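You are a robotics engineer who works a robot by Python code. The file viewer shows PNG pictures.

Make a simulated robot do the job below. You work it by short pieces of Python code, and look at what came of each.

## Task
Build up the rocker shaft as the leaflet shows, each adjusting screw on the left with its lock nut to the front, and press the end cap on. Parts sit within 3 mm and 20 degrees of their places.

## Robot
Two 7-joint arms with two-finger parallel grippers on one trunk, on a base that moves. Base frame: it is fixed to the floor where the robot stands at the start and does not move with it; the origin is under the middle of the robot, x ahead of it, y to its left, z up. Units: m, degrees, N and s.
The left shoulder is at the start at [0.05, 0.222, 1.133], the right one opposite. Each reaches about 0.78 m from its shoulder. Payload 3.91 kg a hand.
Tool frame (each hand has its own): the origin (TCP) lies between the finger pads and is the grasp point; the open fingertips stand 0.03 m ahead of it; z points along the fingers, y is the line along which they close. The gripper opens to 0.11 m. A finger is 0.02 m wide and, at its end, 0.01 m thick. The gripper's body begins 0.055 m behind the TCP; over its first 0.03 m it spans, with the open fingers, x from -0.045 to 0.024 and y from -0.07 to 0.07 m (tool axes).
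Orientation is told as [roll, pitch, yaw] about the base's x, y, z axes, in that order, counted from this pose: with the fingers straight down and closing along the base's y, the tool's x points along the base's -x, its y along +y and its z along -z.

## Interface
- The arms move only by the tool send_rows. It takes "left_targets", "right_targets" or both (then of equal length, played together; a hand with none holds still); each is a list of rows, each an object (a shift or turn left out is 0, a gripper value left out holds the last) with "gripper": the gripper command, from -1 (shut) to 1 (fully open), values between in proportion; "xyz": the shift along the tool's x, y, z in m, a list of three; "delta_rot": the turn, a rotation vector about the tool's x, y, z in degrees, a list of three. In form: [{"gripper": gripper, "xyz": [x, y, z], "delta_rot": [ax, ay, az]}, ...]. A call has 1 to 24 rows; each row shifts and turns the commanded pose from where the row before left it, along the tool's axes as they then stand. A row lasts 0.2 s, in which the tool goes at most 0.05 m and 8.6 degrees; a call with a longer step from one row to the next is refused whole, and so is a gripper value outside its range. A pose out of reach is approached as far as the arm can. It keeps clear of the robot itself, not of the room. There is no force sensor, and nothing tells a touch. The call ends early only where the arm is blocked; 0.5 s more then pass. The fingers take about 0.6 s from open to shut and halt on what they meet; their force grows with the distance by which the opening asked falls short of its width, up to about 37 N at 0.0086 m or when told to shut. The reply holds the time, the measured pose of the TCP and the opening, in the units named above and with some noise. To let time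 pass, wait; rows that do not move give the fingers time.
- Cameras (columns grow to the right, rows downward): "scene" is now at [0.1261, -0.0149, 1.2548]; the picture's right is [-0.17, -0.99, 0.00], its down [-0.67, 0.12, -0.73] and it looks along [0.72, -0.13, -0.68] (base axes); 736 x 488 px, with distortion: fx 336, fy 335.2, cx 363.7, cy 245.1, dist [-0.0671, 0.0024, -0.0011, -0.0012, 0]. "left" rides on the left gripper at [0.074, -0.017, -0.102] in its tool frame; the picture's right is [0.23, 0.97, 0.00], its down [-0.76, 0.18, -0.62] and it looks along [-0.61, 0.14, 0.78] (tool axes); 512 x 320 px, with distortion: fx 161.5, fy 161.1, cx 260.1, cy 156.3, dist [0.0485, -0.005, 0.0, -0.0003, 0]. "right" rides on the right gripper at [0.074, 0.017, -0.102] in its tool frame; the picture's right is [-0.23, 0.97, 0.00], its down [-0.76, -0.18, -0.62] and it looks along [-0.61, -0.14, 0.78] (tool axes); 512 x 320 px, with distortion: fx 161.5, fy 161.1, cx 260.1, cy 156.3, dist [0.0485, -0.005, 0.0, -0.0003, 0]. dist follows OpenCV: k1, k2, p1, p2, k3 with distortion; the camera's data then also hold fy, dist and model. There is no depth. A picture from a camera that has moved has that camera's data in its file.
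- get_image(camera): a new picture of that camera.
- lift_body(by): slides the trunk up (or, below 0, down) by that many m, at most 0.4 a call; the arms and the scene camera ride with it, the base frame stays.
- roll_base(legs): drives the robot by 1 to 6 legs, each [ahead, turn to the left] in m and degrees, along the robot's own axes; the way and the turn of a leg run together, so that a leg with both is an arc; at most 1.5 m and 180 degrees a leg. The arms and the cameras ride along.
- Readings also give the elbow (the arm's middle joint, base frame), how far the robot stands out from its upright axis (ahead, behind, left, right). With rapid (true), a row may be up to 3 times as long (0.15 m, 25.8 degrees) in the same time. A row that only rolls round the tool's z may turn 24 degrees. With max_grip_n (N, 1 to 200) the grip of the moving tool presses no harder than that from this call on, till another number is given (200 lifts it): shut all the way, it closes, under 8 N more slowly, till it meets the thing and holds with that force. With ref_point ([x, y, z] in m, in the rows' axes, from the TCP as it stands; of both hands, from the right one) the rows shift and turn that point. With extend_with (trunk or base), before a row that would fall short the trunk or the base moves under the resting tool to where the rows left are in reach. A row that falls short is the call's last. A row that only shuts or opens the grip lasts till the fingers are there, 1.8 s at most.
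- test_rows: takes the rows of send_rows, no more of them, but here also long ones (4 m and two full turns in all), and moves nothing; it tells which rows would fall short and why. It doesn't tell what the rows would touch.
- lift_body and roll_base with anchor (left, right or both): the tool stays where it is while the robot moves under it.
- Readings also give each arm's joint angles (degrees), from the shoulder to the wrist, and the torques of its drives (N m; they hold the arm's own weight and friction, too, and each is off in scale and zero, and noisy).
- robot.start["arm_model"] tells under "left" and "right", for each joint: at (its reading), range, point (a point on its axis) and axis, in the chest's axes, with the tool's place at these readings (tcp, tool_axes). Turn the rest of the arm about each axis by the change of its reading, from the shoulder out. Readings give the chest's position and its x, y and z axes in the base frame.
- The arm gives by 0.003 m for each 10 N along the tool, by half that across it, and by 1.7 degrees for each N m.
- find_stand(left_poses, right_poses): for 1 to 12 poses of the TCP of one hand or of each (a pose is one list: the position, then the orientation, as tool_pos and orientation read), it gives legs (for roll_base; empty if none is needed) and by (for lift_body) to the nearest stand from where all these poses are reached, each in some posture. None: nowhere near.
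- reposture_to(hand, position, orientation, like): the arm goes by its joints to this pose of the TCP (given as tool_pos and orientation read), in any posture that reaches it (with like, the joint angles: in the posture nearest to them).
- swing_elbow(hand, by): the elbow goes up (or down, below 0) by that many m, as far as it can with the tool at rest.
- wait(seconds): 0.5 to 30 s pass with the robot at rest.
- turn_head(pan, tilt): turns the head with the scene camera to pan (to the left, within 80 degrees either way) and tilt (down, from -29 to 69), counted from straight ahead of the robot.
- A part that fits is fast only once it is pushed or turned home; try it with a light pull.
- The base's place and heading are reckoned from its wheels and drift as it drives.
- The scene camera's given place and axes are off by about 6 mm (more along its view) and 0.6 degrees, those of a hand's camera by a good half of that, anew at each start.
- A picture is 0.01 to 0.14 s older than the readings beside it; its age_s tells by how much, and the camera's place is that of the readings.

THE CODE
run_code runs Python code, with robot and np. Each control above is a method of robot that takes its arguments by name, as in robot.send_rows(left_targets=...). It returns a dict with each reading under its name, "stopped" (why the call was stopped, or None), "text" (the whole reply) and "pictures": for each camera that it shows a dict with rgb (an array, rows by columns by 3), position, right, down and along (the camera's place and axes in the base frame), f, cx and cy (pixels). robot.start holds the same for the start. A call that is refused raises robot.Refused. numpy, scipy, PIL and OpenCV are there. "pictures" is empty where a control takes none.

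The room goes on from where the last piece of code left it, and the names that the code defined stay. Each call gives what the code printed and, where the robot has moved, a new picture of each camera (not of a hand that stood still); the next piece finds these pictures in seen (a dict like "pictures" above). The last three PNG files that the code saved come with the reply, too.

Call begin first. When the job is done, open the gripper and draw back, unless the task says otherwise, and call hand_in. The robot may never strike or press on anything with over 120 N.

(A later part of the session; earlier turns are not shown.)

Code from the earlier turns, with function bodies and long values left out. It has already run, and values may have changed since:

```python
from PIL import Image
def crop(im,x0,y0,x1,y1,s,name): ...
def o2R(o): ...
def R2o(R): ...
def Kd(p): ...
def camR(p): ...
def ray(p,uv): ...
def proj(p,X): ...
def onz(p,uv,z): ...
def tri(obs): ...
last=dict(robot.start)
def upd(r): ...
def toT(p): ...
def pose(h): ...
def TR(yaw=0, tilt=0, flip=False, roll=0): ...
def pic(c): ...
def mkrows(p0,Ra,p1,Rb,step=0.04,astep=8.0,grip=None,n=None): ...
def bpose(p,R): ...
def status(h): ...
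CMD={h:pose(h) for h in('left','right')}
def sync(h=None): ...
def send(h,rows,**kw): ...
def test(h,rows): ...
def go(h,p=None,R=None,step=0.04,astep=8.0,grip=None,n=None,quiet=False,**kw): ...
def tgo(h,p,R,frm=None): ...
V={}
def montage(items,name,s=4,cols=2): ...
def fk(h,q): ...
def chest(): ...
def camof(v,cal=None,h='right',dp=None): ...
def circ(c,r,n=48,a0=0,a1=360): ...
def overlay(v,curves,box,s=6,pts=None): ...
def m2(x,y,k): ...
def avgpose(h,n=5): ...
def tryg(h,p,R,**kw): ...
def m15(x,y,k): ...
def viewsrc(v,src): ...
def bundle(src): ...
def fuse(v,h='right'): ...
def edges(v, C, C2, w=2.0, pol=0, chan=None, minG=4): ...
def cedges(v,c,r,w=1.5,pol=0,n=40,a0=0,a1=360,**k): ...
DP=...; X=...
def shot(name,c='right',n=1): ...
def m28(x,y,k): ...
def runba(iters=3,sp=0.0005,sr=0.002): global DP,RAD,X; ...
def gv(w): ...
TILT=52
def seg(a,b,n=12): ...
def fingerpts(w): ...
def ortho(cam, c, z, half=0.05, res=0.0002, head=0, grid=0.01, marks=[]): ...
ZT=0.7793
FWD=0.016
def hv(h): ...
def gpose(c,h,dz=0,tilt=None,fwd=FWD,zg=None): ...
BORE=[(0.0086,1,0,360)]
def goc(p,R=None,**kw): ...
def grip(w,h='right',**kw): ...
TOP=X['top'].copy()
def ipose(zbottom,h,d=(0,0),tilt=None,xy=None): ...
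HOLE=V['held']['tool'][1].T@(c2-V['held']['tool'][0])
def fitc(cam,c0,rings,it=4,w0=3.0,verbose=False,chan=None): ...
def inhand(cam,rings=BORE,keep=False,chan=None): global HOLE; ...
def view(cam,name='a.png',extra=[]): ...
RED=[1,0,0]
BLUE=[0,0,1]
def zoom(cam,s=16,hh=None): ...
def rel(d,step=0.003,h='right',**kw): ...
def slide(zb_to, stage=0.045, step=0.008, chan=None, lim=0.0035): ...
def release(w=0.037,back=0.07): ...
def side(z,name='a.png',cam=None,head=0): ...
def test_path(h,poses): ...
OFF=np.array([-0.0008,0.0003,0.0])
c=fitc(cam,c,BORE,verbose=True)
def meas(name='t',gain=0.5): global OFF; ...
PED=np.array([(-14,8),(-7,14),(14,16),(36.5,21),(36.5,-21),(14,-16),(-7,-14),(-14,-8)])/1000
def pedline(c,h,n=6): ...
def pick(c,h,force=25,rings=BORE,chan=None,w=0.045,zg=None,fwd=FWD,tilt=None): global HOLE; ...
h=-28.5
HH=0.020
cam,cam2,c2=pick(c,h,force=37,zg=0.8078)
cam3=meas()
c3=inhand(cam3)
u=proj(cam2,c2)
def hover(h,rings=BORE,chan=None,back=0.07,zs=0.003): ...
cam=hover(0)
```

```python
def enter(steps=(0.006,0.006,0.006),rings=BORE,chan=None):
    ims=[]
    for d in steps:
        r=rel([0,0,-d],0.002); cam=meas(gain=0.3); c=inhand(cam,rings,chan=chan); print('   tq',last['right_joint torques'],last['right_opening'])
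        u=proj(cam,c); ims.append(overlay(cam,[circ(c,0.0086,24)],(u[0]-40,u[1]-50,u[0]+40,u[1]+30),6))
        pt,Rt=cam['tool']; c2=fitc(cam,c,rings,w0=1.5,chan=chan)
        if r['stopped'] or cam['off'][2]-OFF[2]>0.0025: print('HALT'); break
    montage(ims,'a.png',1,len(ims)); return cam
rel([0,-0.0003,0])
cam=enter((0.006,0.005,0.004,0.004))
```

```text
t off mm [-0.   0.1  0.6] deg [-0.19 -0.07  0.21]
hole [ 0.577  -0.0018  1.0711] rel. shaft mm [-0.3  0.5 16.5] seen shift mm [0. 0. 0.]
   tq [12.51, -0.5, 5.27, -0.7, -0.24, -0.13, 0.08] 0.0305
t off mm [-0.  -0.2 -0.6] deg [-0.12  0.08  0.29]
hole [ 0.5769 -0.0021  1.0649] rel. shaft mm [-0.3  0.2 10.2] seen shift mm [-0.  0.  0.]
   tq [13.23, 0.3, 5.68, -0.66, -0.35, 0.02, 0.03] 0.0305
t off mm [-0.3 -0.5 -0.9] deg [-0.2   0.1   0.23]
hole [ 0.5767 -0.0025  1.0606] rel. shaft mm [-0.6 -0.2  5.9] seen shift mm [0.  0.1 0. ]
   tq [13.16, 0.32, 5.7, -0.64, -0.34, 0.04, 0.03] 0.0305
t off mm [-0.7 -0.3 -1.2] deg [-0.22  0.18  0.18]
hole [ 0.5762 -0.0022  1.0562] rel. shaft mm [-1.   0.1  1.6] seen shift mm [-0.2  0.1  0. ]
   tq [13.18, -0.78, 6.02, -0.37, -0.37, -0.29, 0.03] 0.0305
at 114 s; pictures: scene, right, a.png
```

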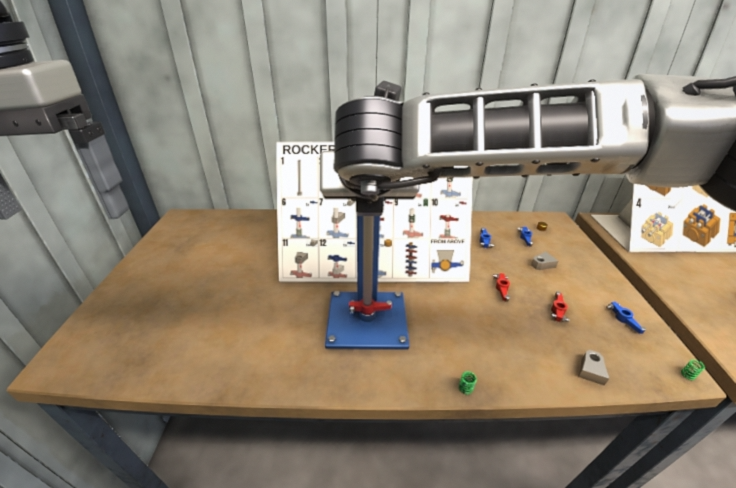

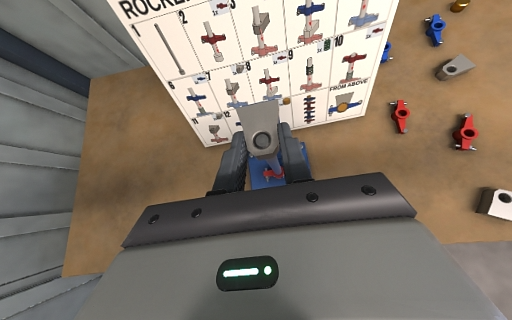

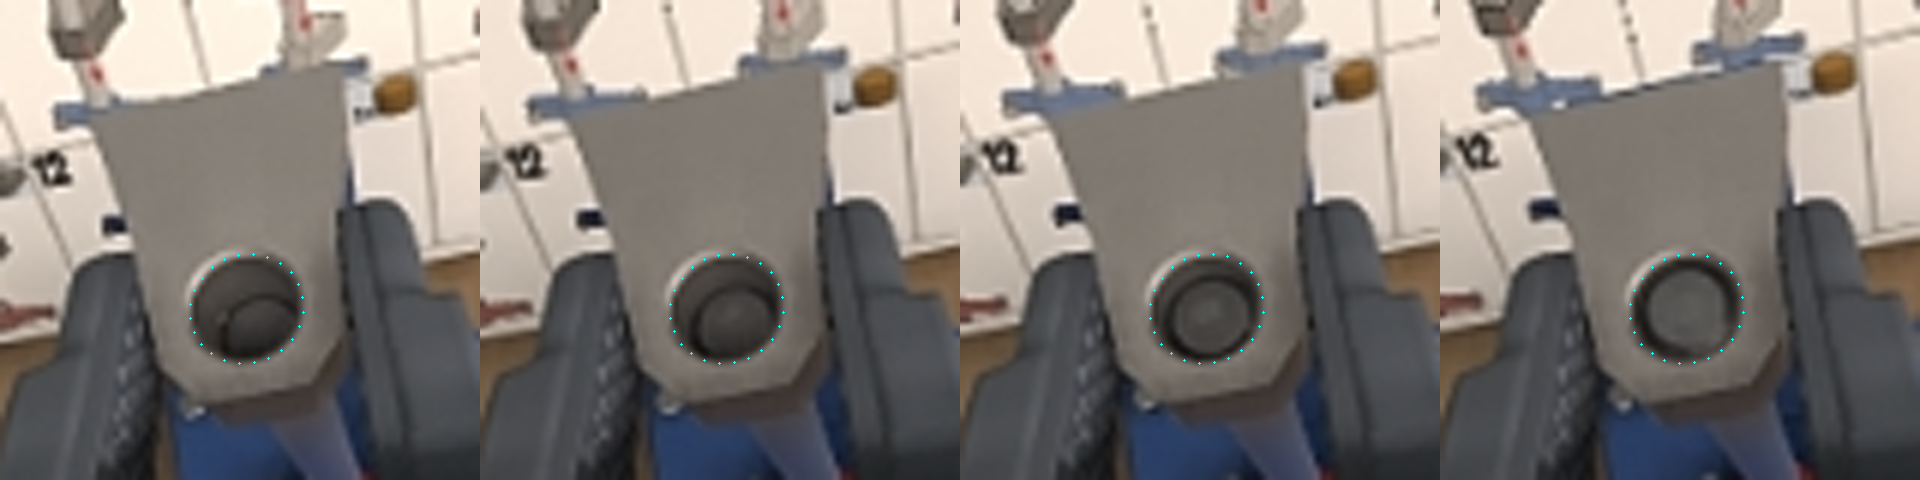

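```python
def slide(zb_to,stage=0.045,step=0.008,lim=0.003):
    o0=OFF.copy(); ims=[]; ok=True
    while True:
        p,R=CMD['right']; zb=(p+R@HOLE)[2]-HH
        d=min(stage,zb-zb_to)
        if d<0.0002: break
        if zb-zb_to-d<0.004: d=zb-zb_to
        r=rel([0,0,-d],step); cam=meas(gain=0.2); print('   zb %.4f'%(zb-d),'tq',last['right_joint torques'],'open',last['right_opening'])
        ims.append(cam['rgb'][90:195,215:310])
        if r['stopped'] or cam['off'][2]>lim or np.abs(cam['off'][:2]-o0[:2]).max()>0.004: print('HALT'); ok=False; break
    if ims: montage(ims,'b.png',3,len(ims))
    return ok
ok=slide(0.850) and slide(0.8275,step=0.004)
status('right')
if ok:
    release(0.042); cam=meas('put2'); side(0.847,cam=cam)
```

```text
t off mm [0.6 0.1 1.3] deg [-0.3   0.14  0.08]
   zb 0.9925 tq [13.13, -2.04, 6.53, 0.28, -0.51, -0.83, 0.02] open 0.0305
t off mm [-0.  -1.1  0.8] deg [-0.08 -0.02  0.38]
   zb 0.9475 tq [12.56, -1.07, 5.5, 0.76, -0.11, 0.0, 0.02] open 0.0305
t off mm [ 0.1 -0.8  1. ] deg [-0.1  -0.11  0.33]
   zb 0.9025 tq [12.35, -0.85, 5.27, 0.95, -0.11, 0.07, 0.04] open 0.0305
t off mm [-0.6 -0.7 -0.5] deg [-0.1   0.11  0.21]
   zb 0.8575 tq [13.04, -1.04, 5.23, 0.67, -0.37, 0.07, 0.03] open 0.0305
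t off mm [ 0.  -0.3  0.6] deg [-0.13  0.08  0.3 ]
   zb 0.8500 tq [13.41, -1.06, 5.4, 0.76, -0.46, 0.12, 0.02] open 0.0305
t off mm [ 0.1 -0.4 -0.5] deg [-0.14  0.04  0.28]
   zb 0.8275 tq [12.91, -1.42, 5.21, 1.09, -0.38, 0.0, 0.04] open 0.0305
right p [ 0.5614 -0.0015  0.8559] z [ 0.7869  0.0016 -0.617 ] y [ 0.0046 -1.      0.0032] open 0.0305 J [85.8, 9.4, -115.4, 87.2, -150.9, 66.3, 105.4] el [ 0.3486 -0.252   1.1049]
opening 0.0426
put2 off mm [-0.9 -1.1  1.7] deg [-0.11  0.09  0.4 ]
at 129 s; pictures: scene, right, b.png, a.png
```

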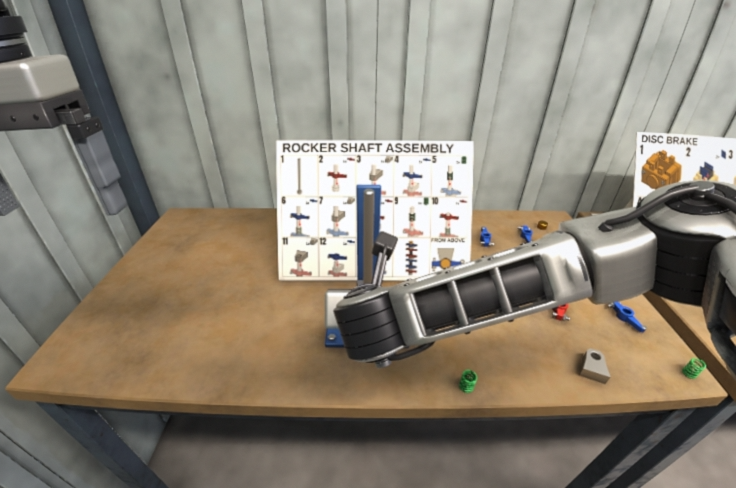

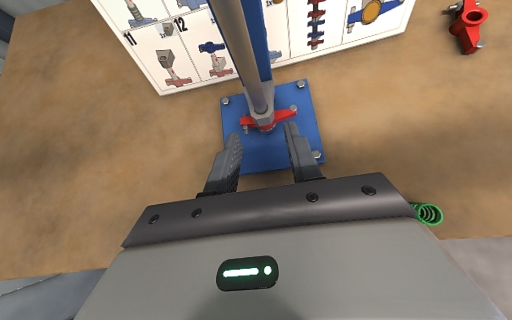

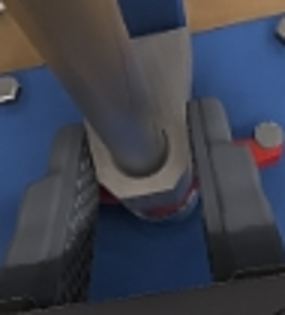

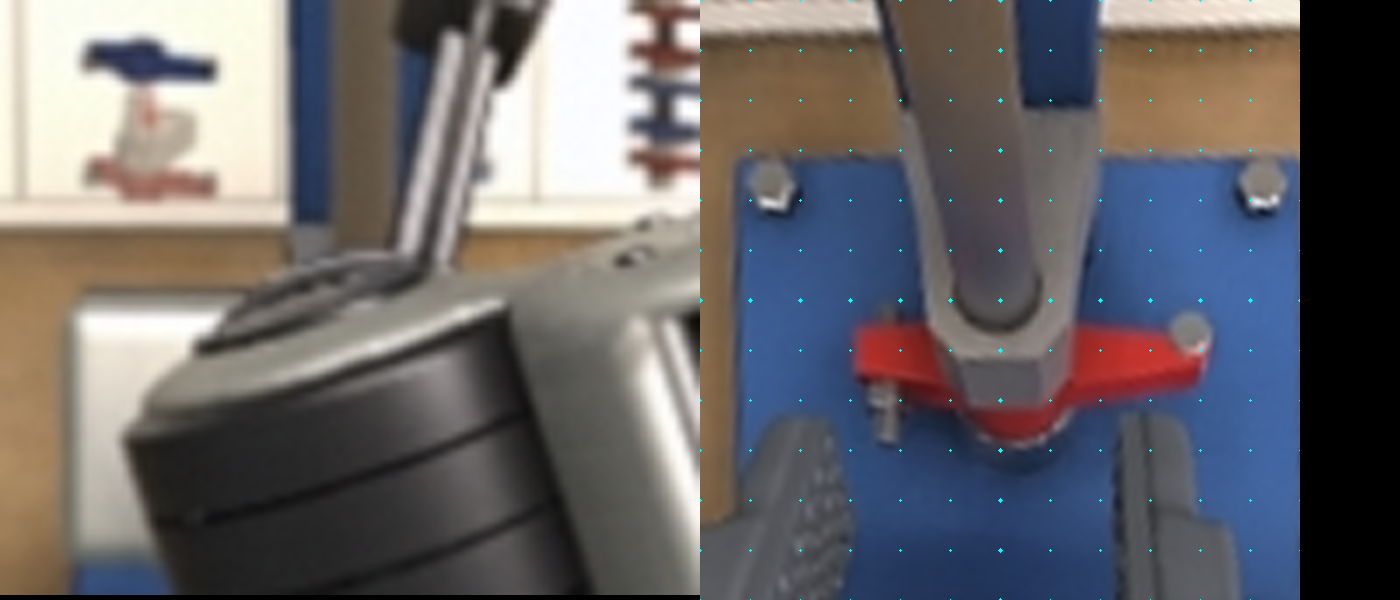

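```python
tryg('right',[0.47,-0.05,0.93],TR(20,TILT,True),quiet=True)
tryg('right',[0.53,-0.09,0.90],TR(60,TILT,True),quiet=True)
cam=meas('put2b',0.3)
ims=[]
for n in('put2','put2b'):
    k=camof(V[n]); c=np.r_[TOP[:2],0.847]; u=proj(k,c)
    ims.append(overlay(k,[pedline(c,0),circ(np.r_[TOP[:2],0.809],0.0145,30),circ(np.r_[TOP[:2],0.827],0.0133,30)],(u[0]-35,u[1]-30,u[0]+35,u[1]+35),10))
montage(ims,'a.png',1)
tryg('right',[0.55,-0.30,0.95],TR(20,35,True),quiet=True,grip=1)
tryg('right',[0.56,-0.46,0.90],TR(0,30,True),quiet=True)
cam=meas('sv1',0.3); status('right')
Image.fromarray(ortho(cam,[0.64,-0.44],0.796,half=0.24,res=0.0004,grid=0.04)).save('b.png')
```

```text
put2b off mm [-0.4 -1.4  0.9] deg [-0.13 -0.13  0.16]
NO right hand would fall short: row 2, 3, 4, 5, 6 (row 2: joint 3, 5 at its end (1 is at the shoulder); short by 0.026 m and 5.0 degrees; another posture of the arm reaches the last pose; with extend_with the robot looks for a place from which the rows are in reach)
NO right hand would fall short: row 2, 3, 4, 5, 6, 7, 8 (row 2: joint 3, 5 at its end (1 is at the shoulder); short by 0.031 m and 5.0 degrees; another posture of the arm reaches the last pose; with extend_with the robot looks for a place from which the rows are in reach)
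sv1 off mm [-0.5 -1.3  0.8] deg [-0.07 -0.11  0.24]
right p [ 0.53   -0.0905  0.9015] z [ 0.3911  0.6841 -0.6157] y [ 0.869  -0.4948  0.0021] open 0.0426 J [111.0, 31.9, -144.7, 96.5, -135.5, -10.1, 56.2] el [ 0.2979 -0.3684  1.2121]
at 132 s; pictures: scene, right, a.png, b.png
```

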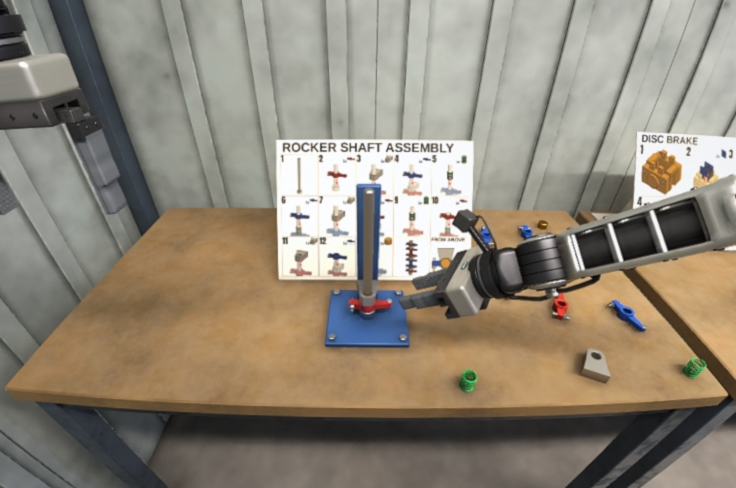

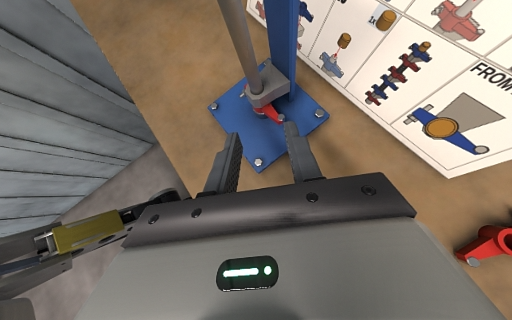

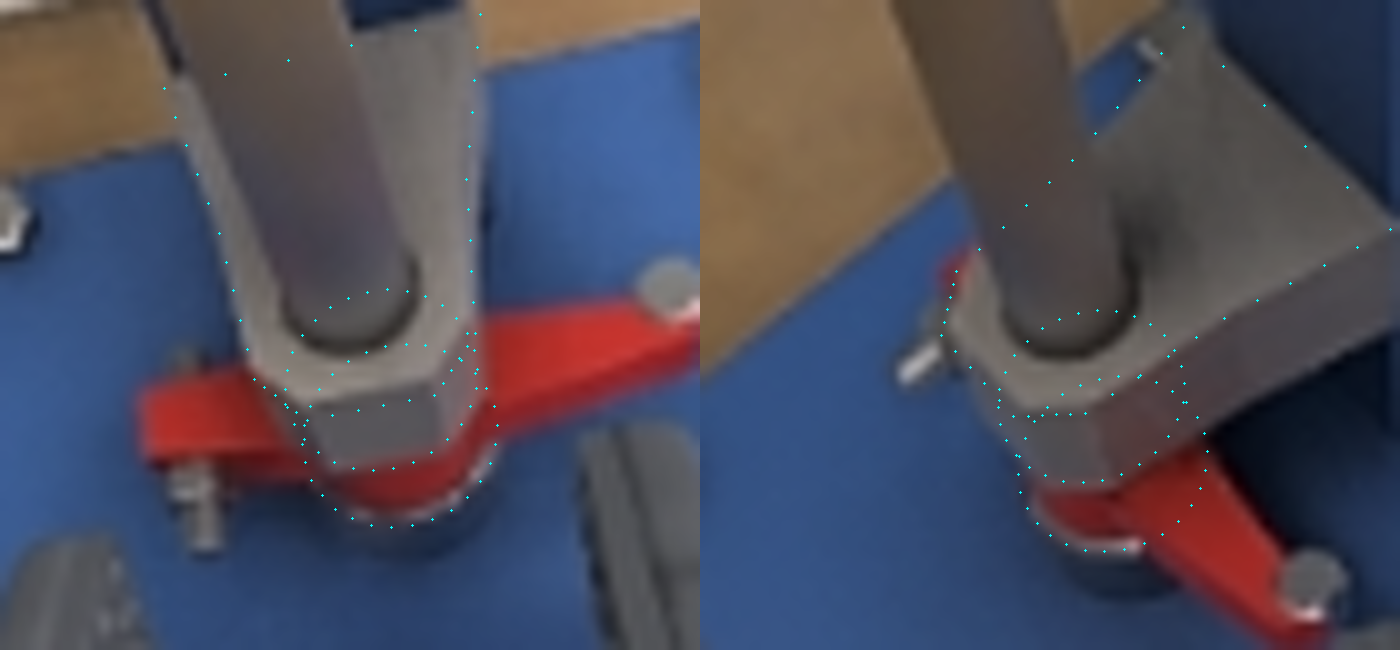

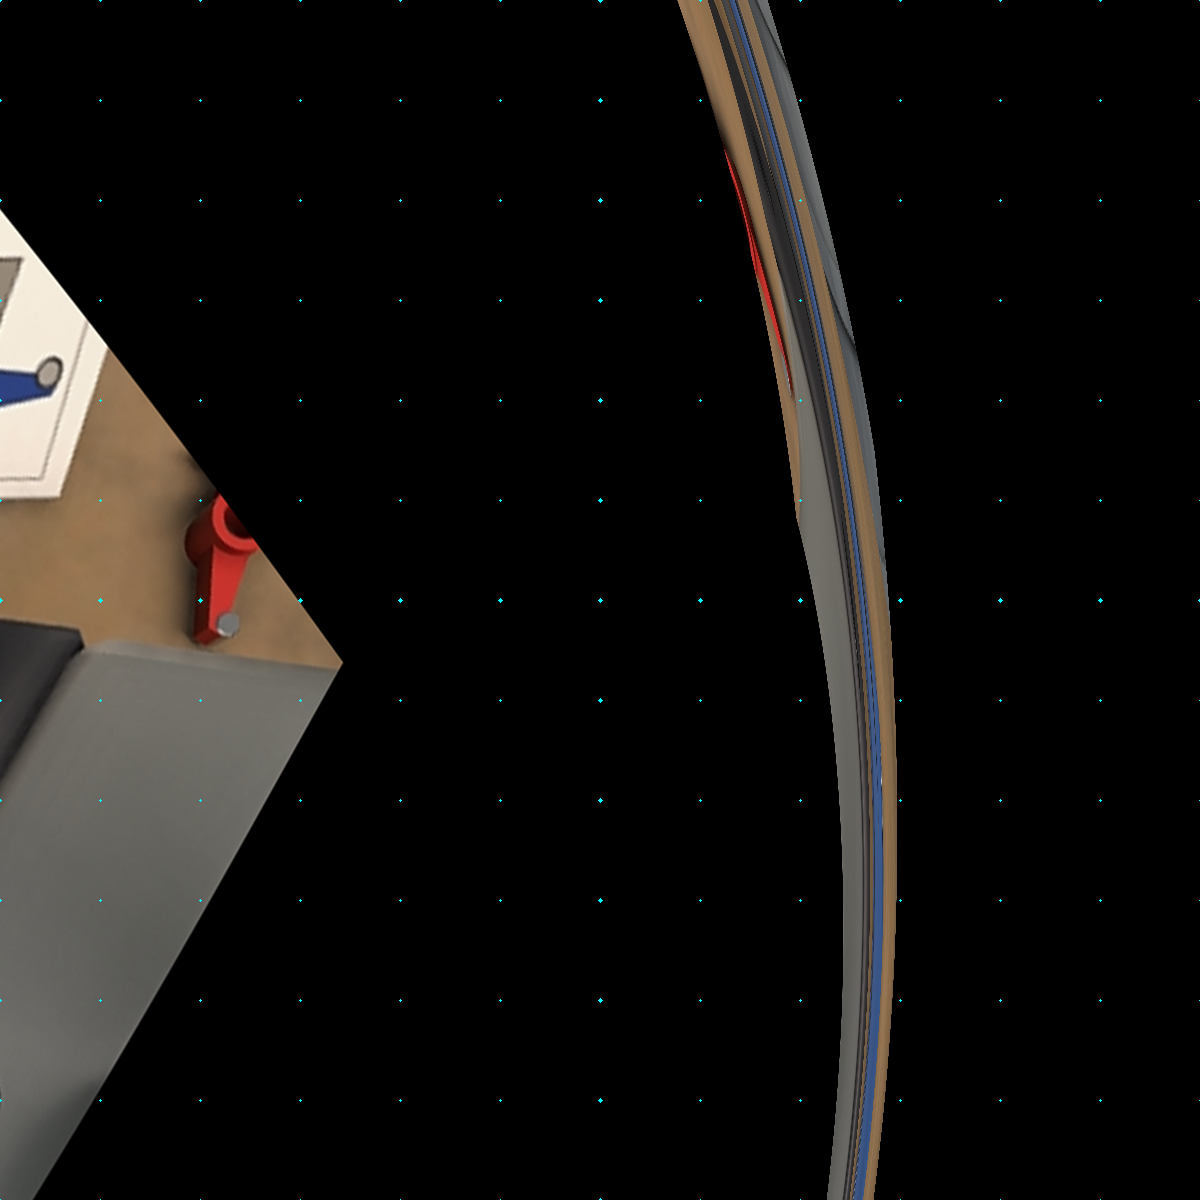

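```python
print(test_path('right',[([0.49,-0.08,0.94],TR(20,40,True)),([0.55,-0.30,0.95],TR(20,30,True)),([0.56,-0.46,0.90],TR(0,30,True))]))
if tryg('right',[0.49,-0.08,0.94],TR(20,40,True),quiet=True):
    status('right')
    if tryg('right',[0.55,-0.30,0.95],TR(20,30,True),quiet=True,grip=1) and tryg('right',[0.56,-0.46,0.90],TR(0,30,True),quiet=True):
        cam=meas('sv1',0.3); status('right')
        Image.fromarray(ortho(cam,[0.64,-0.44],0.796,half=0.2,res=0.0004,grid=0.04)).save('b.png')
```

```text
every row is in reach
right p [ 0.4894 -0.0805  0.9414] z [ 0.6002  0.2185 -0.7694] y [ 0.342  -0.9397 -0.    ] open 0.0426 J [109.6, 34.0, -120.7, 116.5, -127.2, 50.6, 81.0] el [ 0.2998 -0.3761  1.2048]
sv1 off mm [0.  1.6 0.5] deg [ 0.12 -0.08  0.33]
right p [ 0.5602 -0.4578  0.901 ] z [ 0.5015  0.0044 -0.8652] y [ 0.0061 -1.     -0.0015] open 0.1093 J [103.6, 65.2, -121.8, 77.7, -86.6, 42.8, 12.9] el [ 0.1902 -0.4859  1.1466]
at 138 s; pictures: scene, right, b.png
```

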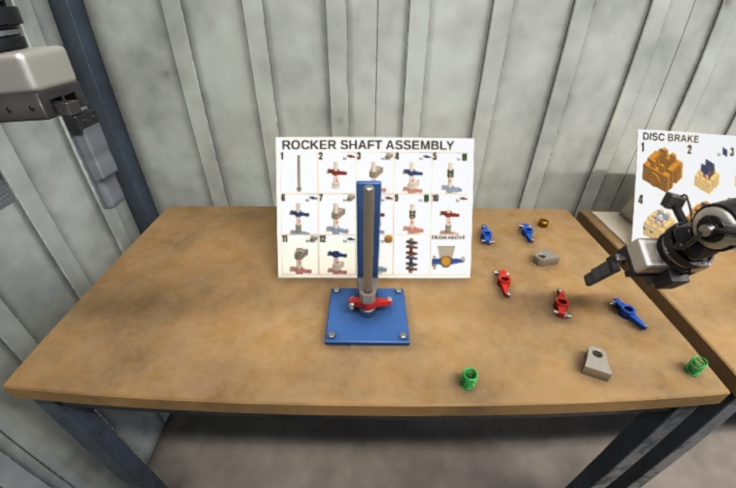

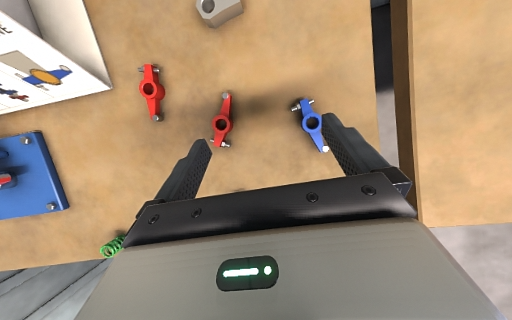

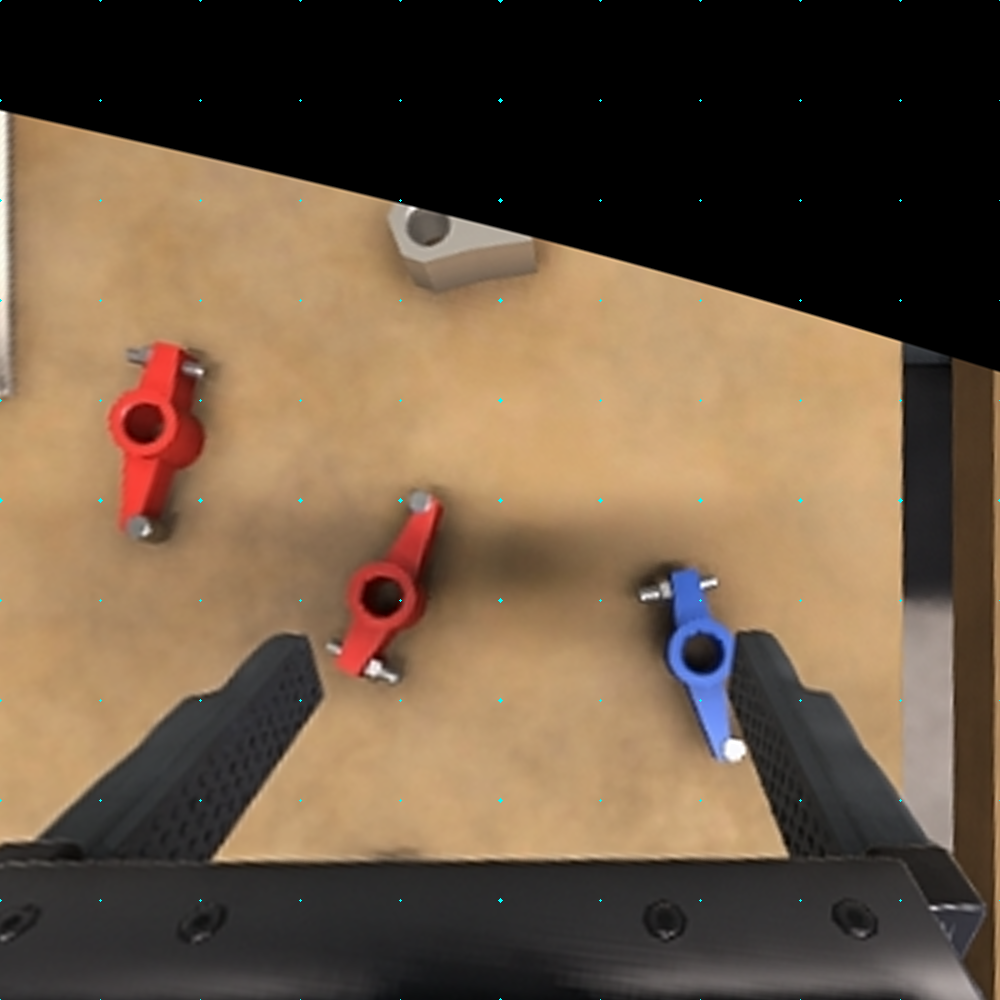

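```python
ZR=0.7973; ZP=0.7993
def rockpose(cam,c,h,chan):
    c=fitc(cam,np.r_[c[:2],ZR],BORE,verbose=True,chan=chan)
    r0=c+0.041*hv(h+186.8); r0[2]=0.7942
    r=fitc(cam,r0,[(0.0044,0,0,360)],verbose=True)
    hh=np.degrees(np.arctan2(*(r-c)[1::-1]))-186.8; hh=(hh+180)%360-180
    print('rocker',c,'heading %.1f'%hh,'arm %.4f'%np.linalg.norm((r-c)[:2])); return c,hh
cam=camof(V['sv1'])
PARTS={}
PARTS['blue3']=rockpose(cam,np.array([0.5788,-0.520]),12.7,BLUE)
PARTS['red3']=rockpose(cam,np.array([0.6016,-0.3928]),151.4,RED)
PARTS['red2']=rockpose(cam,np.array([0.671,-0.297]),-9,RED)
c,h=PARTS['blue3']; HH=0.018
print(test_path('right',[gpose(c,h,0.08),gpose(c,h)]))
assert tryg('right',*gpose(c,h,0.08),quiet=True,grip=gv(0.045))
cam,cam2,c2=pick(c,h,force=25,chan=BLUE)
rel([0,0,0.03],0.01); cam3=meas(); c3=inhand(cam3,chan=BLUE); status('right')
def showpick(cam,cam2,cam3,c2,c3,h,z=-0.003):
    u=proj(cam2,c2)
    montage([overlay(k,[circ(cc,0.0086,24)],(u[0]-40,u[1]-45,u[0]+40,u[1]+45),6) for k,cc in((cam,c2),(cam3,c3))]+[ortho(cam3,c3,c3[2]+z,head=h)],'a.png',1,3)
showpick(cam,cam2,cam3,c2,c3,h)
```

```text
fit [ 0.5786 -0.5209  0.7973] scale 0.995 rms 0.15 n 41
fit [ 0.5398 -0.5345  0.7942] scale 0.999 rms 0.17 n 41
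rocker [ 0.5786 -0.5209  0.7973] heading 12.4 arm 0.0411
fit [ 0.6011 -0.3935  0.7973] scale 0.987 rms 0.17 n 41
fit [ 0.6395 -0.4079  0.7942] scale 0.996 rms 0.17 n 40
rocker [ 0.6011 -0.3935  0.7973] heading 152.6 arm 0.0410
fit [ 0.6701 -0.2987  0.7973] scale 0.965 rms 0.22 n 41
fit [ 0.6302 -0.2991  0.7942] scale 1.001 rms 0.40 n 21
rocker [ 0.6701 -0.2987  0.7973] heading -6.1 arm 0.0399
every row is in reach
t off mm [-0.3  1.3  0.6] deg [0.17 0.02 0.11]
fit [ 0.5791 -0.5213  0.7973] scale 0.975 rms 0.21 n 40
t off mm [-0.9  1.5  0.1] deg [0.17 0.06 0.14]
fit [ 0.5782 -0.5208  0.7973] scale 0.990 rms 0.24 n 41
pre off mm [-0.8 -0.4  0.8] deg [0.15 0.02 0.17]
fit [ 0.5786 -0.5216  0.7973] scale 0.980 rms 0.25 n 41
opening 0.0264
held off mm [-0.8 -0.4  0.9] deg [0.15 0.02 0.17]
fit [ 0.5788 -0.522   0.7973] scale 0.978 rms 0.27 n 41
HOLE [0.0011 0.0001 0.0204]
t off mm [-0.5 -0.8  1.2] deg [0.13 0.07 0.13]
hole [ 0.579  -0.5224  0.8276] rel. shaft mm [   1.8 -520.1 -227.1] seen shift mm [-0.2  0.1  0. ]
right p [ 0.5633 -0.5256  0.8399] z [ 0.7678  0.1724 -0.617 ] y [ 0.2174 -0.9761 -0.0022] open 0.0262 J [64.3, 69.1, -90.4, 59.8, -33.5, 22.8, -63.9] el [ 0.1641 -0.494   1.0804]
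at 146 s; pictures: scene, right, a.png
```

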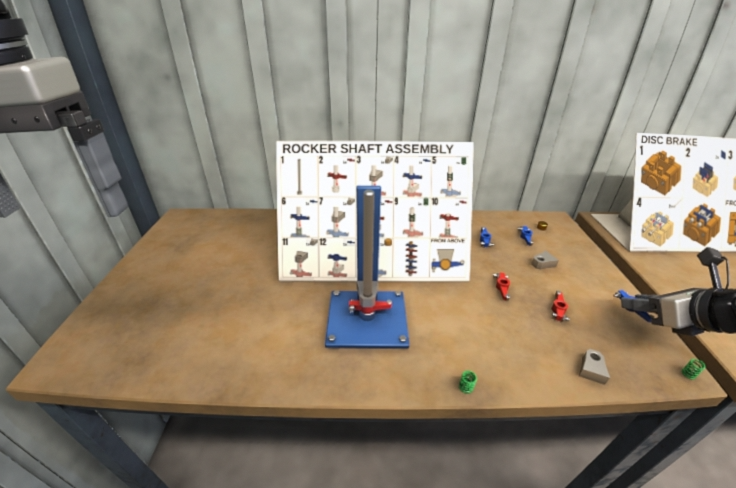

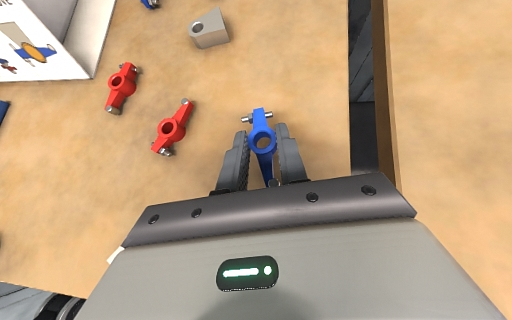

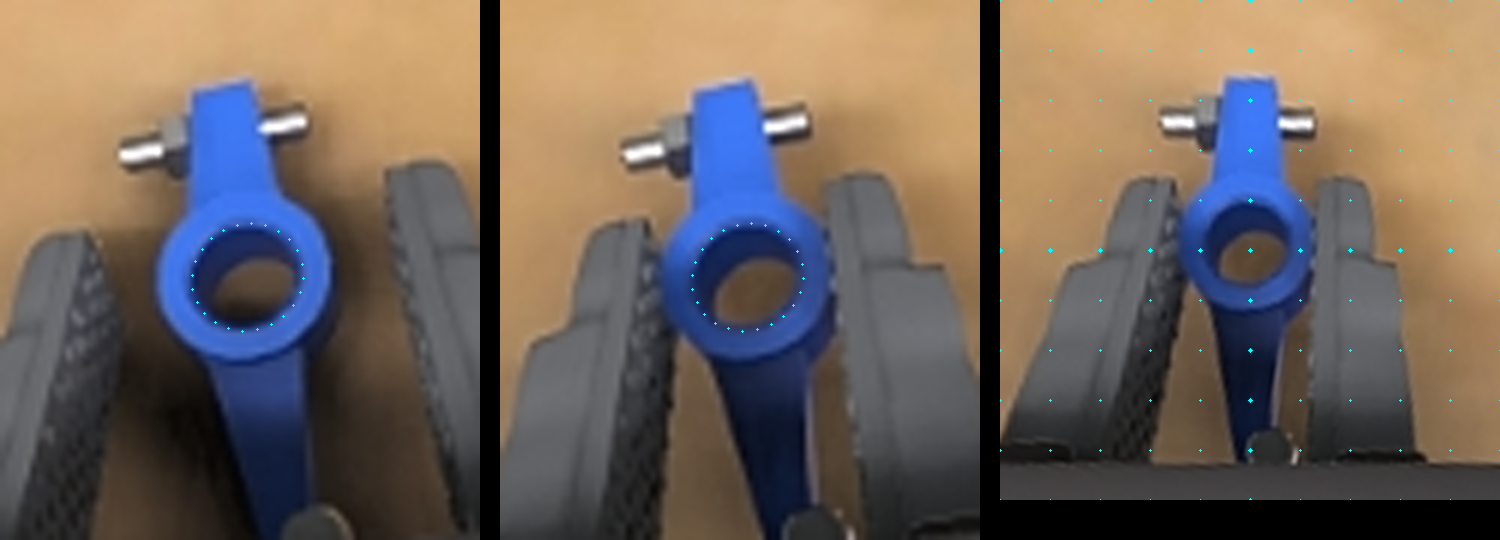

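```python
cam=hover(90,chan=BLUE,back=0.06)
```

```text
every row is in reach
t off mm [-1.1  2.   1.4] deg [0.1  0.08 0.08]
hole [ 0.5768 -0.0598  1.0852] rel. shaft mm [ -0.5 -57.5  30.5] seen shift mm [-1.  -0.3  0. ]
shaft seen at [ 0.6 -0.9  0. ] -> true offset [-1.7  2.9  1.4]
t off mm [-0.7  1.9 -1.4] deg [0.03 0.14 0.14]
hole [ 0.5773 -0.0012  1.0781] rel. shaft mm [ 0.1  1.1 23.4] seen shift mm [-1.   0.3  0. ]
t off mm [-1.3  1.1  0.2] deg [0.12 0.15 0.13]
hole [ 0.5766 -0.0026  1.076 ] rel. shaft mm [-0.6 -0.2 21.4] seen shift mm [-1.   0.3  0. ]
right p [ 0.5769 -0.0193  1.0876] z [-0.0035  0.7891 -0.6143] y [ 1.      0.0028 -0.0021] open 0.0262 J [92.6, 22.1, -80.3, 57.2, -50.4, 70.5, -58.8] el [ 0.331  -0.3128  1.154 ]
OFF [-1.0548  1.2375  0.0439] [16.57, -0.38, 5.75, 0.45, 0.68, -0.43, 0.04]
at 154 s; pictures: scene, right, a.png
```

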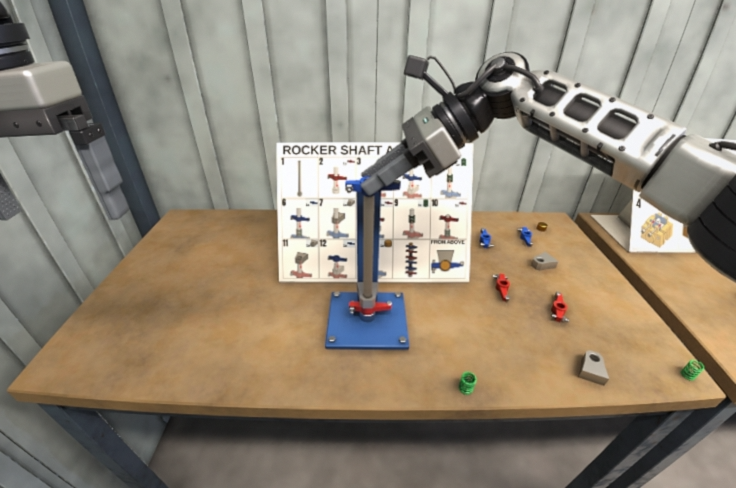

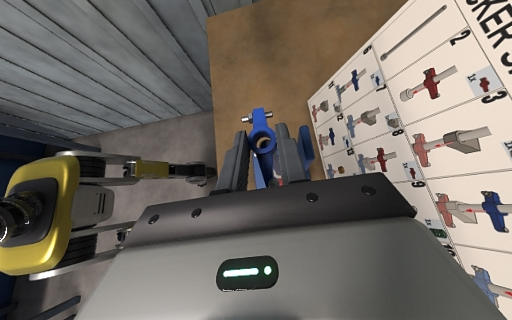

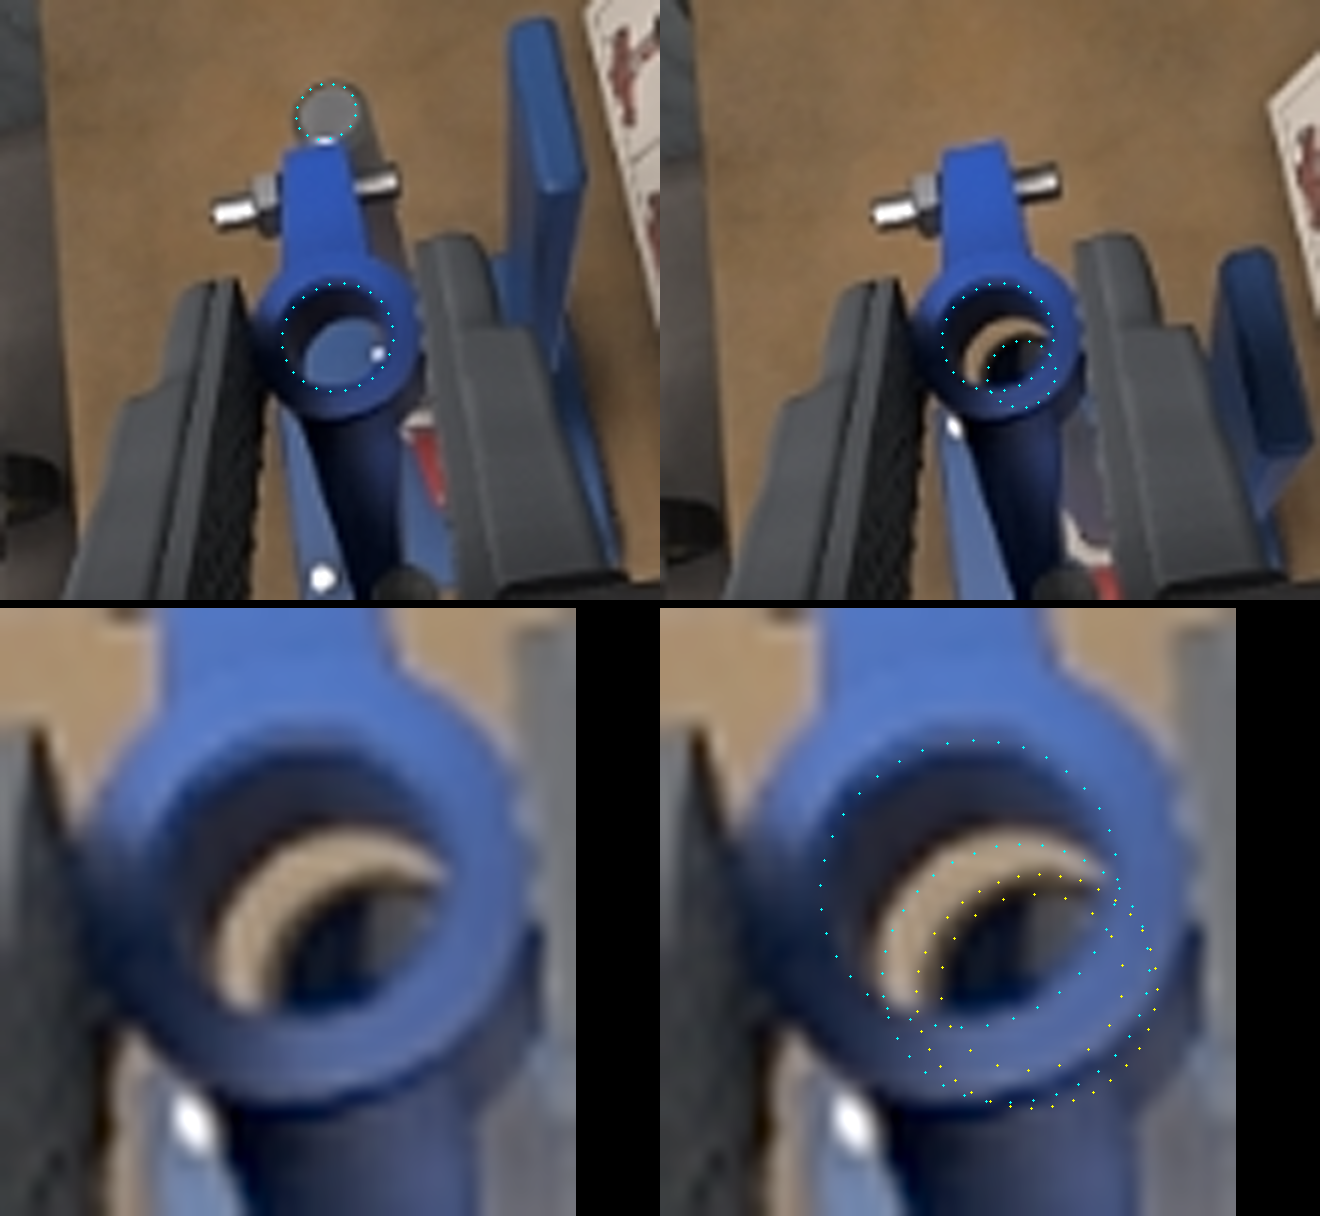

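```python
rel([0.0008,-0.0002,0]); cam=enter((0.006,0.006,0.008),chan=BLUE)
```

```text
t off mm [-1.  -0.1  0. ] deg [0.14 0.13 0.1 ]
hole [ 0.5777 -0.004   1.0698] rel. shaft mm [ 0.5 -1.6 15.2] seen shift mm [-0.1 -0.3  0. ]
   tq [16.15, -0.16, 5.61, 0.59, 0.58, -0.35, 0.04] 0.0262
t off mm [-1.6  0.5  0.5] deg [ 0.14 -0.01 -0.06]
hole [ 0.5772 -0.0034  1.0644] rel. shaft mm [-0.  -1.1  9.7] seen shift mm [-0.3 -0.4  0. ]
   tq [16.22, 0.85, 5.16, 0.63, 0.51, 0.38, 0.07] 0.0262
t off mm [-1.3  0.9  0.9] deg [-0.03  0.01  0.05]
hole [ 0.5775 -0.003   1.0567] rel. shaft mm [ 0.3 -0.6  2.1] seen shift mm [-1. -0.  0.]
   tq [15.75, 1.68, 5.31, 0.32, 0.35, -0.16, 0.02] 0.0262
at 159 s; pictures: scene, right, a.png
```

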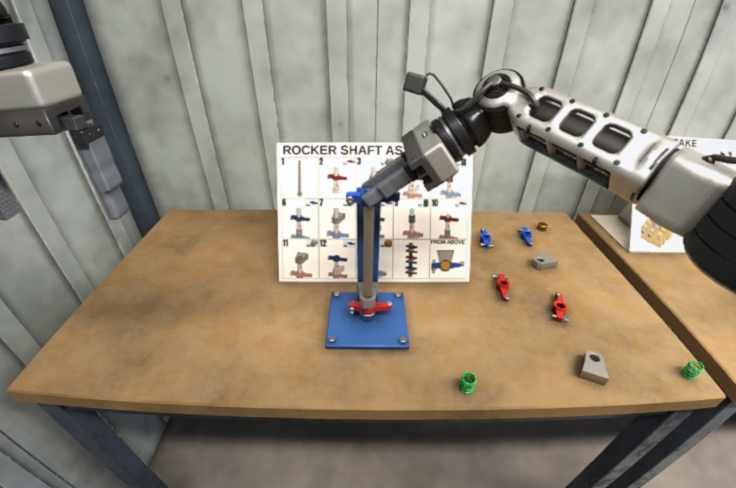

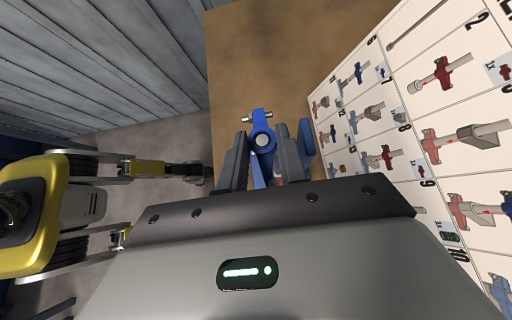

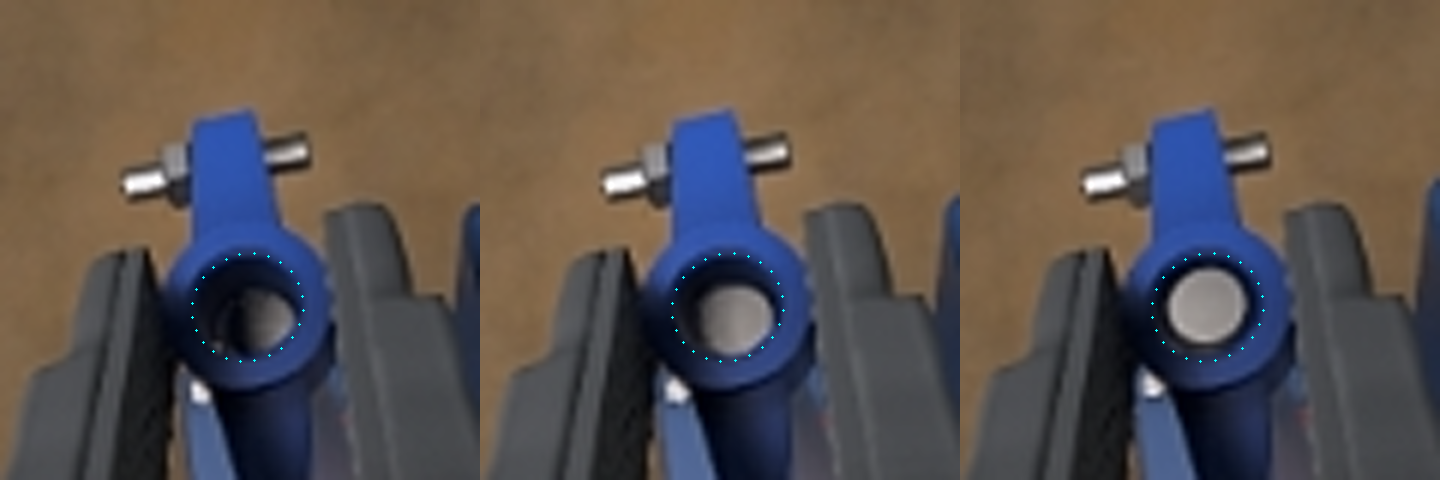

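```python
rel([0,0.0006,0])
ok=slide(0.868) and slide(0.8480,step=0.004)
if ok:
    release(0.037); cam=meas('put3',0.3); side(0.8625,cam=cam)
status('right')
```

```text
t off mm [-1.1  0.4 -0.4] deg [-0.07 -0.04 -0.03]
   zb 0.9928 tq [15.8, 0.47, 5.36, 1.02, 0.57, 0.15, 0.04] open 0.0262
t off mm [-1.7 -0.   0.5] deg [ 0.11 -0.11 -0.04]
   zb 0.9478 tq [15.21, 0.82, 4.8, 1.18, 0.43, 0.41, 0.04] open 0.0262
t off mm [-1.1  0.8 -0.5] deg [-0.01 -0.    0.05]
   zb 0.9028 tq [15.58, 1.24, 4.87, 0.99, 0.36, 0.09, 0.04] open 0.0262
t off mm [-1.   0.5 -0.2] deg [-0.04 -0.05  0.02]
   zb 0.8680 tq [15.42, 1.35, 4.51, 1.13, 0.36, 0.21, 0.04] open 0.0262
t off mm [-1.7  0.6  1.9] deg [-0.12  0.    0.11]
   zb 0.8480 tq [16.82, 0.38, 5.16, 1.95, 0.73, -0.11, 0.04] open 0.0262
opening 0.0375
put3 off mm [-1.2  0.1 -0.1] deg [-0.18  0.11  0.16]
right p [ 0.5782 -0.0744  0.9206] z [-0.0031  0.7859 -0.6184] y [ 1.      0.0031 -0.0011] open 0.0375 J [75.6, 27.4, -81.6, 55.4, -51.1, 64.8, -76.9] el [ 0.3174 -0.3455  1.071 ]
at 173 s; pictures: scene, right, b.png, a.png
```

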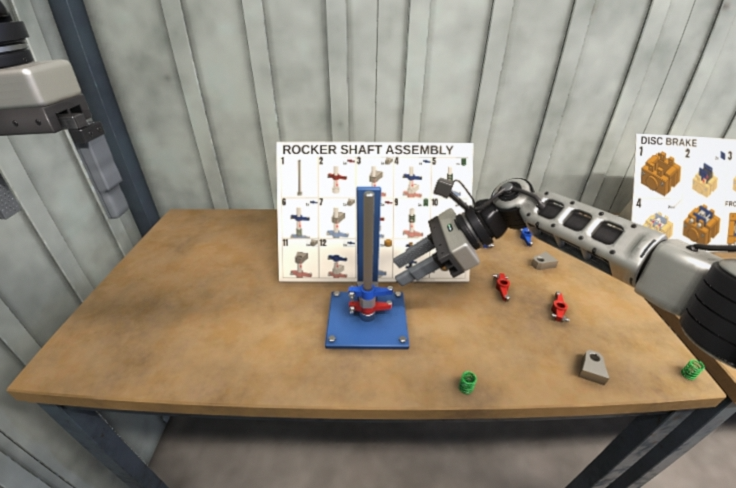

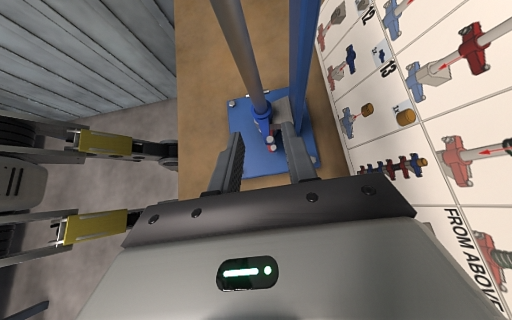

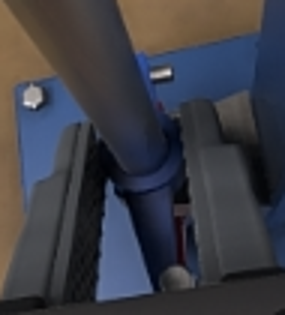

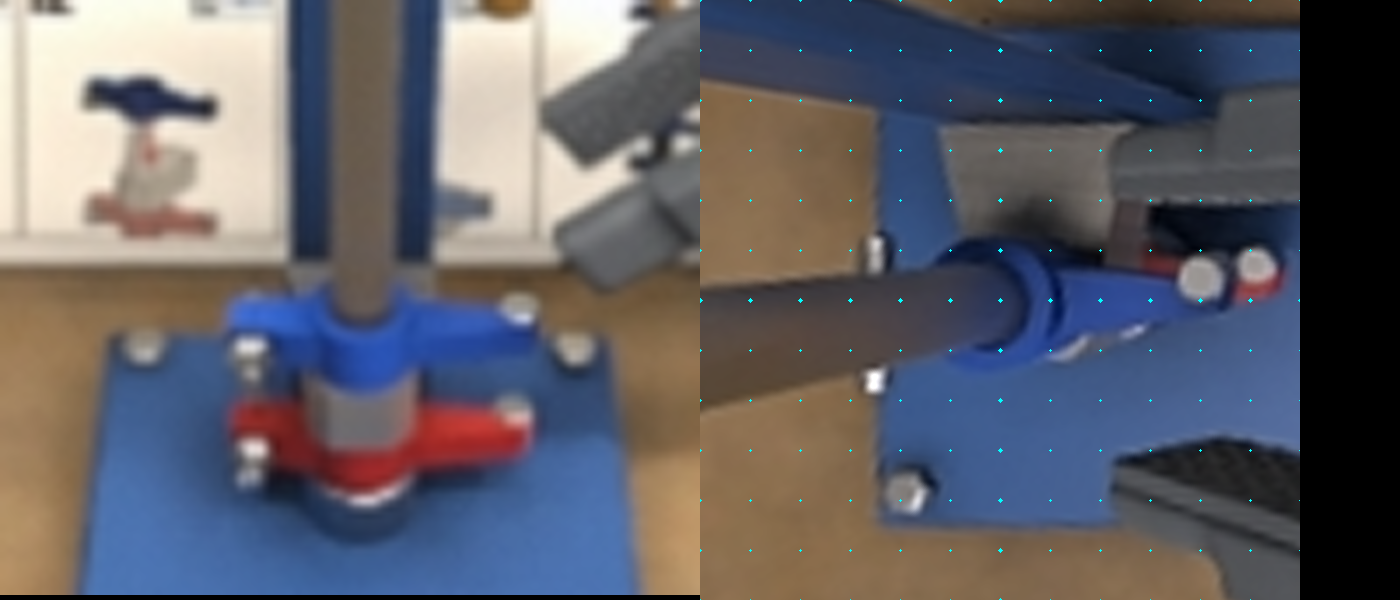

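```python
c=np.array([0.443,-0.166,0.81])
assert tryg('right',[0.55,-0.15,0.94],TR(90,TILT,True),quiet=True)
assert tryg('right',c+[0,-0.01,0.055],TR(90,30,True),quiet=True,grip=gv(0.05))
meas('sp1',0.3)
assert tryg('right',*gpose(c,90,0.05),quiet=True)
meas('sp2',0.3); status('right')
ims=[]
for n in('sp1','sp2','r1c','r1b'):
    k=camof(V[n],dp=DP.get(n)); u=proj(k,c); ims.append(overlay(k,[circ(c,0.012,24),circ(np.r_[c[:2],ZT],0.012,24)],(u[0]-35,u[1]-30,u[0]+35,u[1]+35),9)); print(n,u)
montage(ims,'a.png',1)
```

```text
sp1 off mm [1.4 2.2 1.4] deg [-0.26  0.15 -0.12]
sp2 off mm [-1.2  0.3  0.3] deg [-0.21  0.14  0.16]
right p [ 0.4422 -0.1809  0.8581] z [-0.0035  0.7859 -0.6184] y [ 1.      0.0027 -0.0022] open 0.0501 J [62.9, 59.0, -83.7, 91.2, -50.2, 53.7, -82.4] el [ 0.2058 -0.4685  1.0626]
sp1 [264.557  140.6114]
sp2 [268.3532 150.5837]
r1c [161.3972 127.8719]
r1b [157.9245  36.7286]
at 177 s; pictures: scene, right, a.png
```

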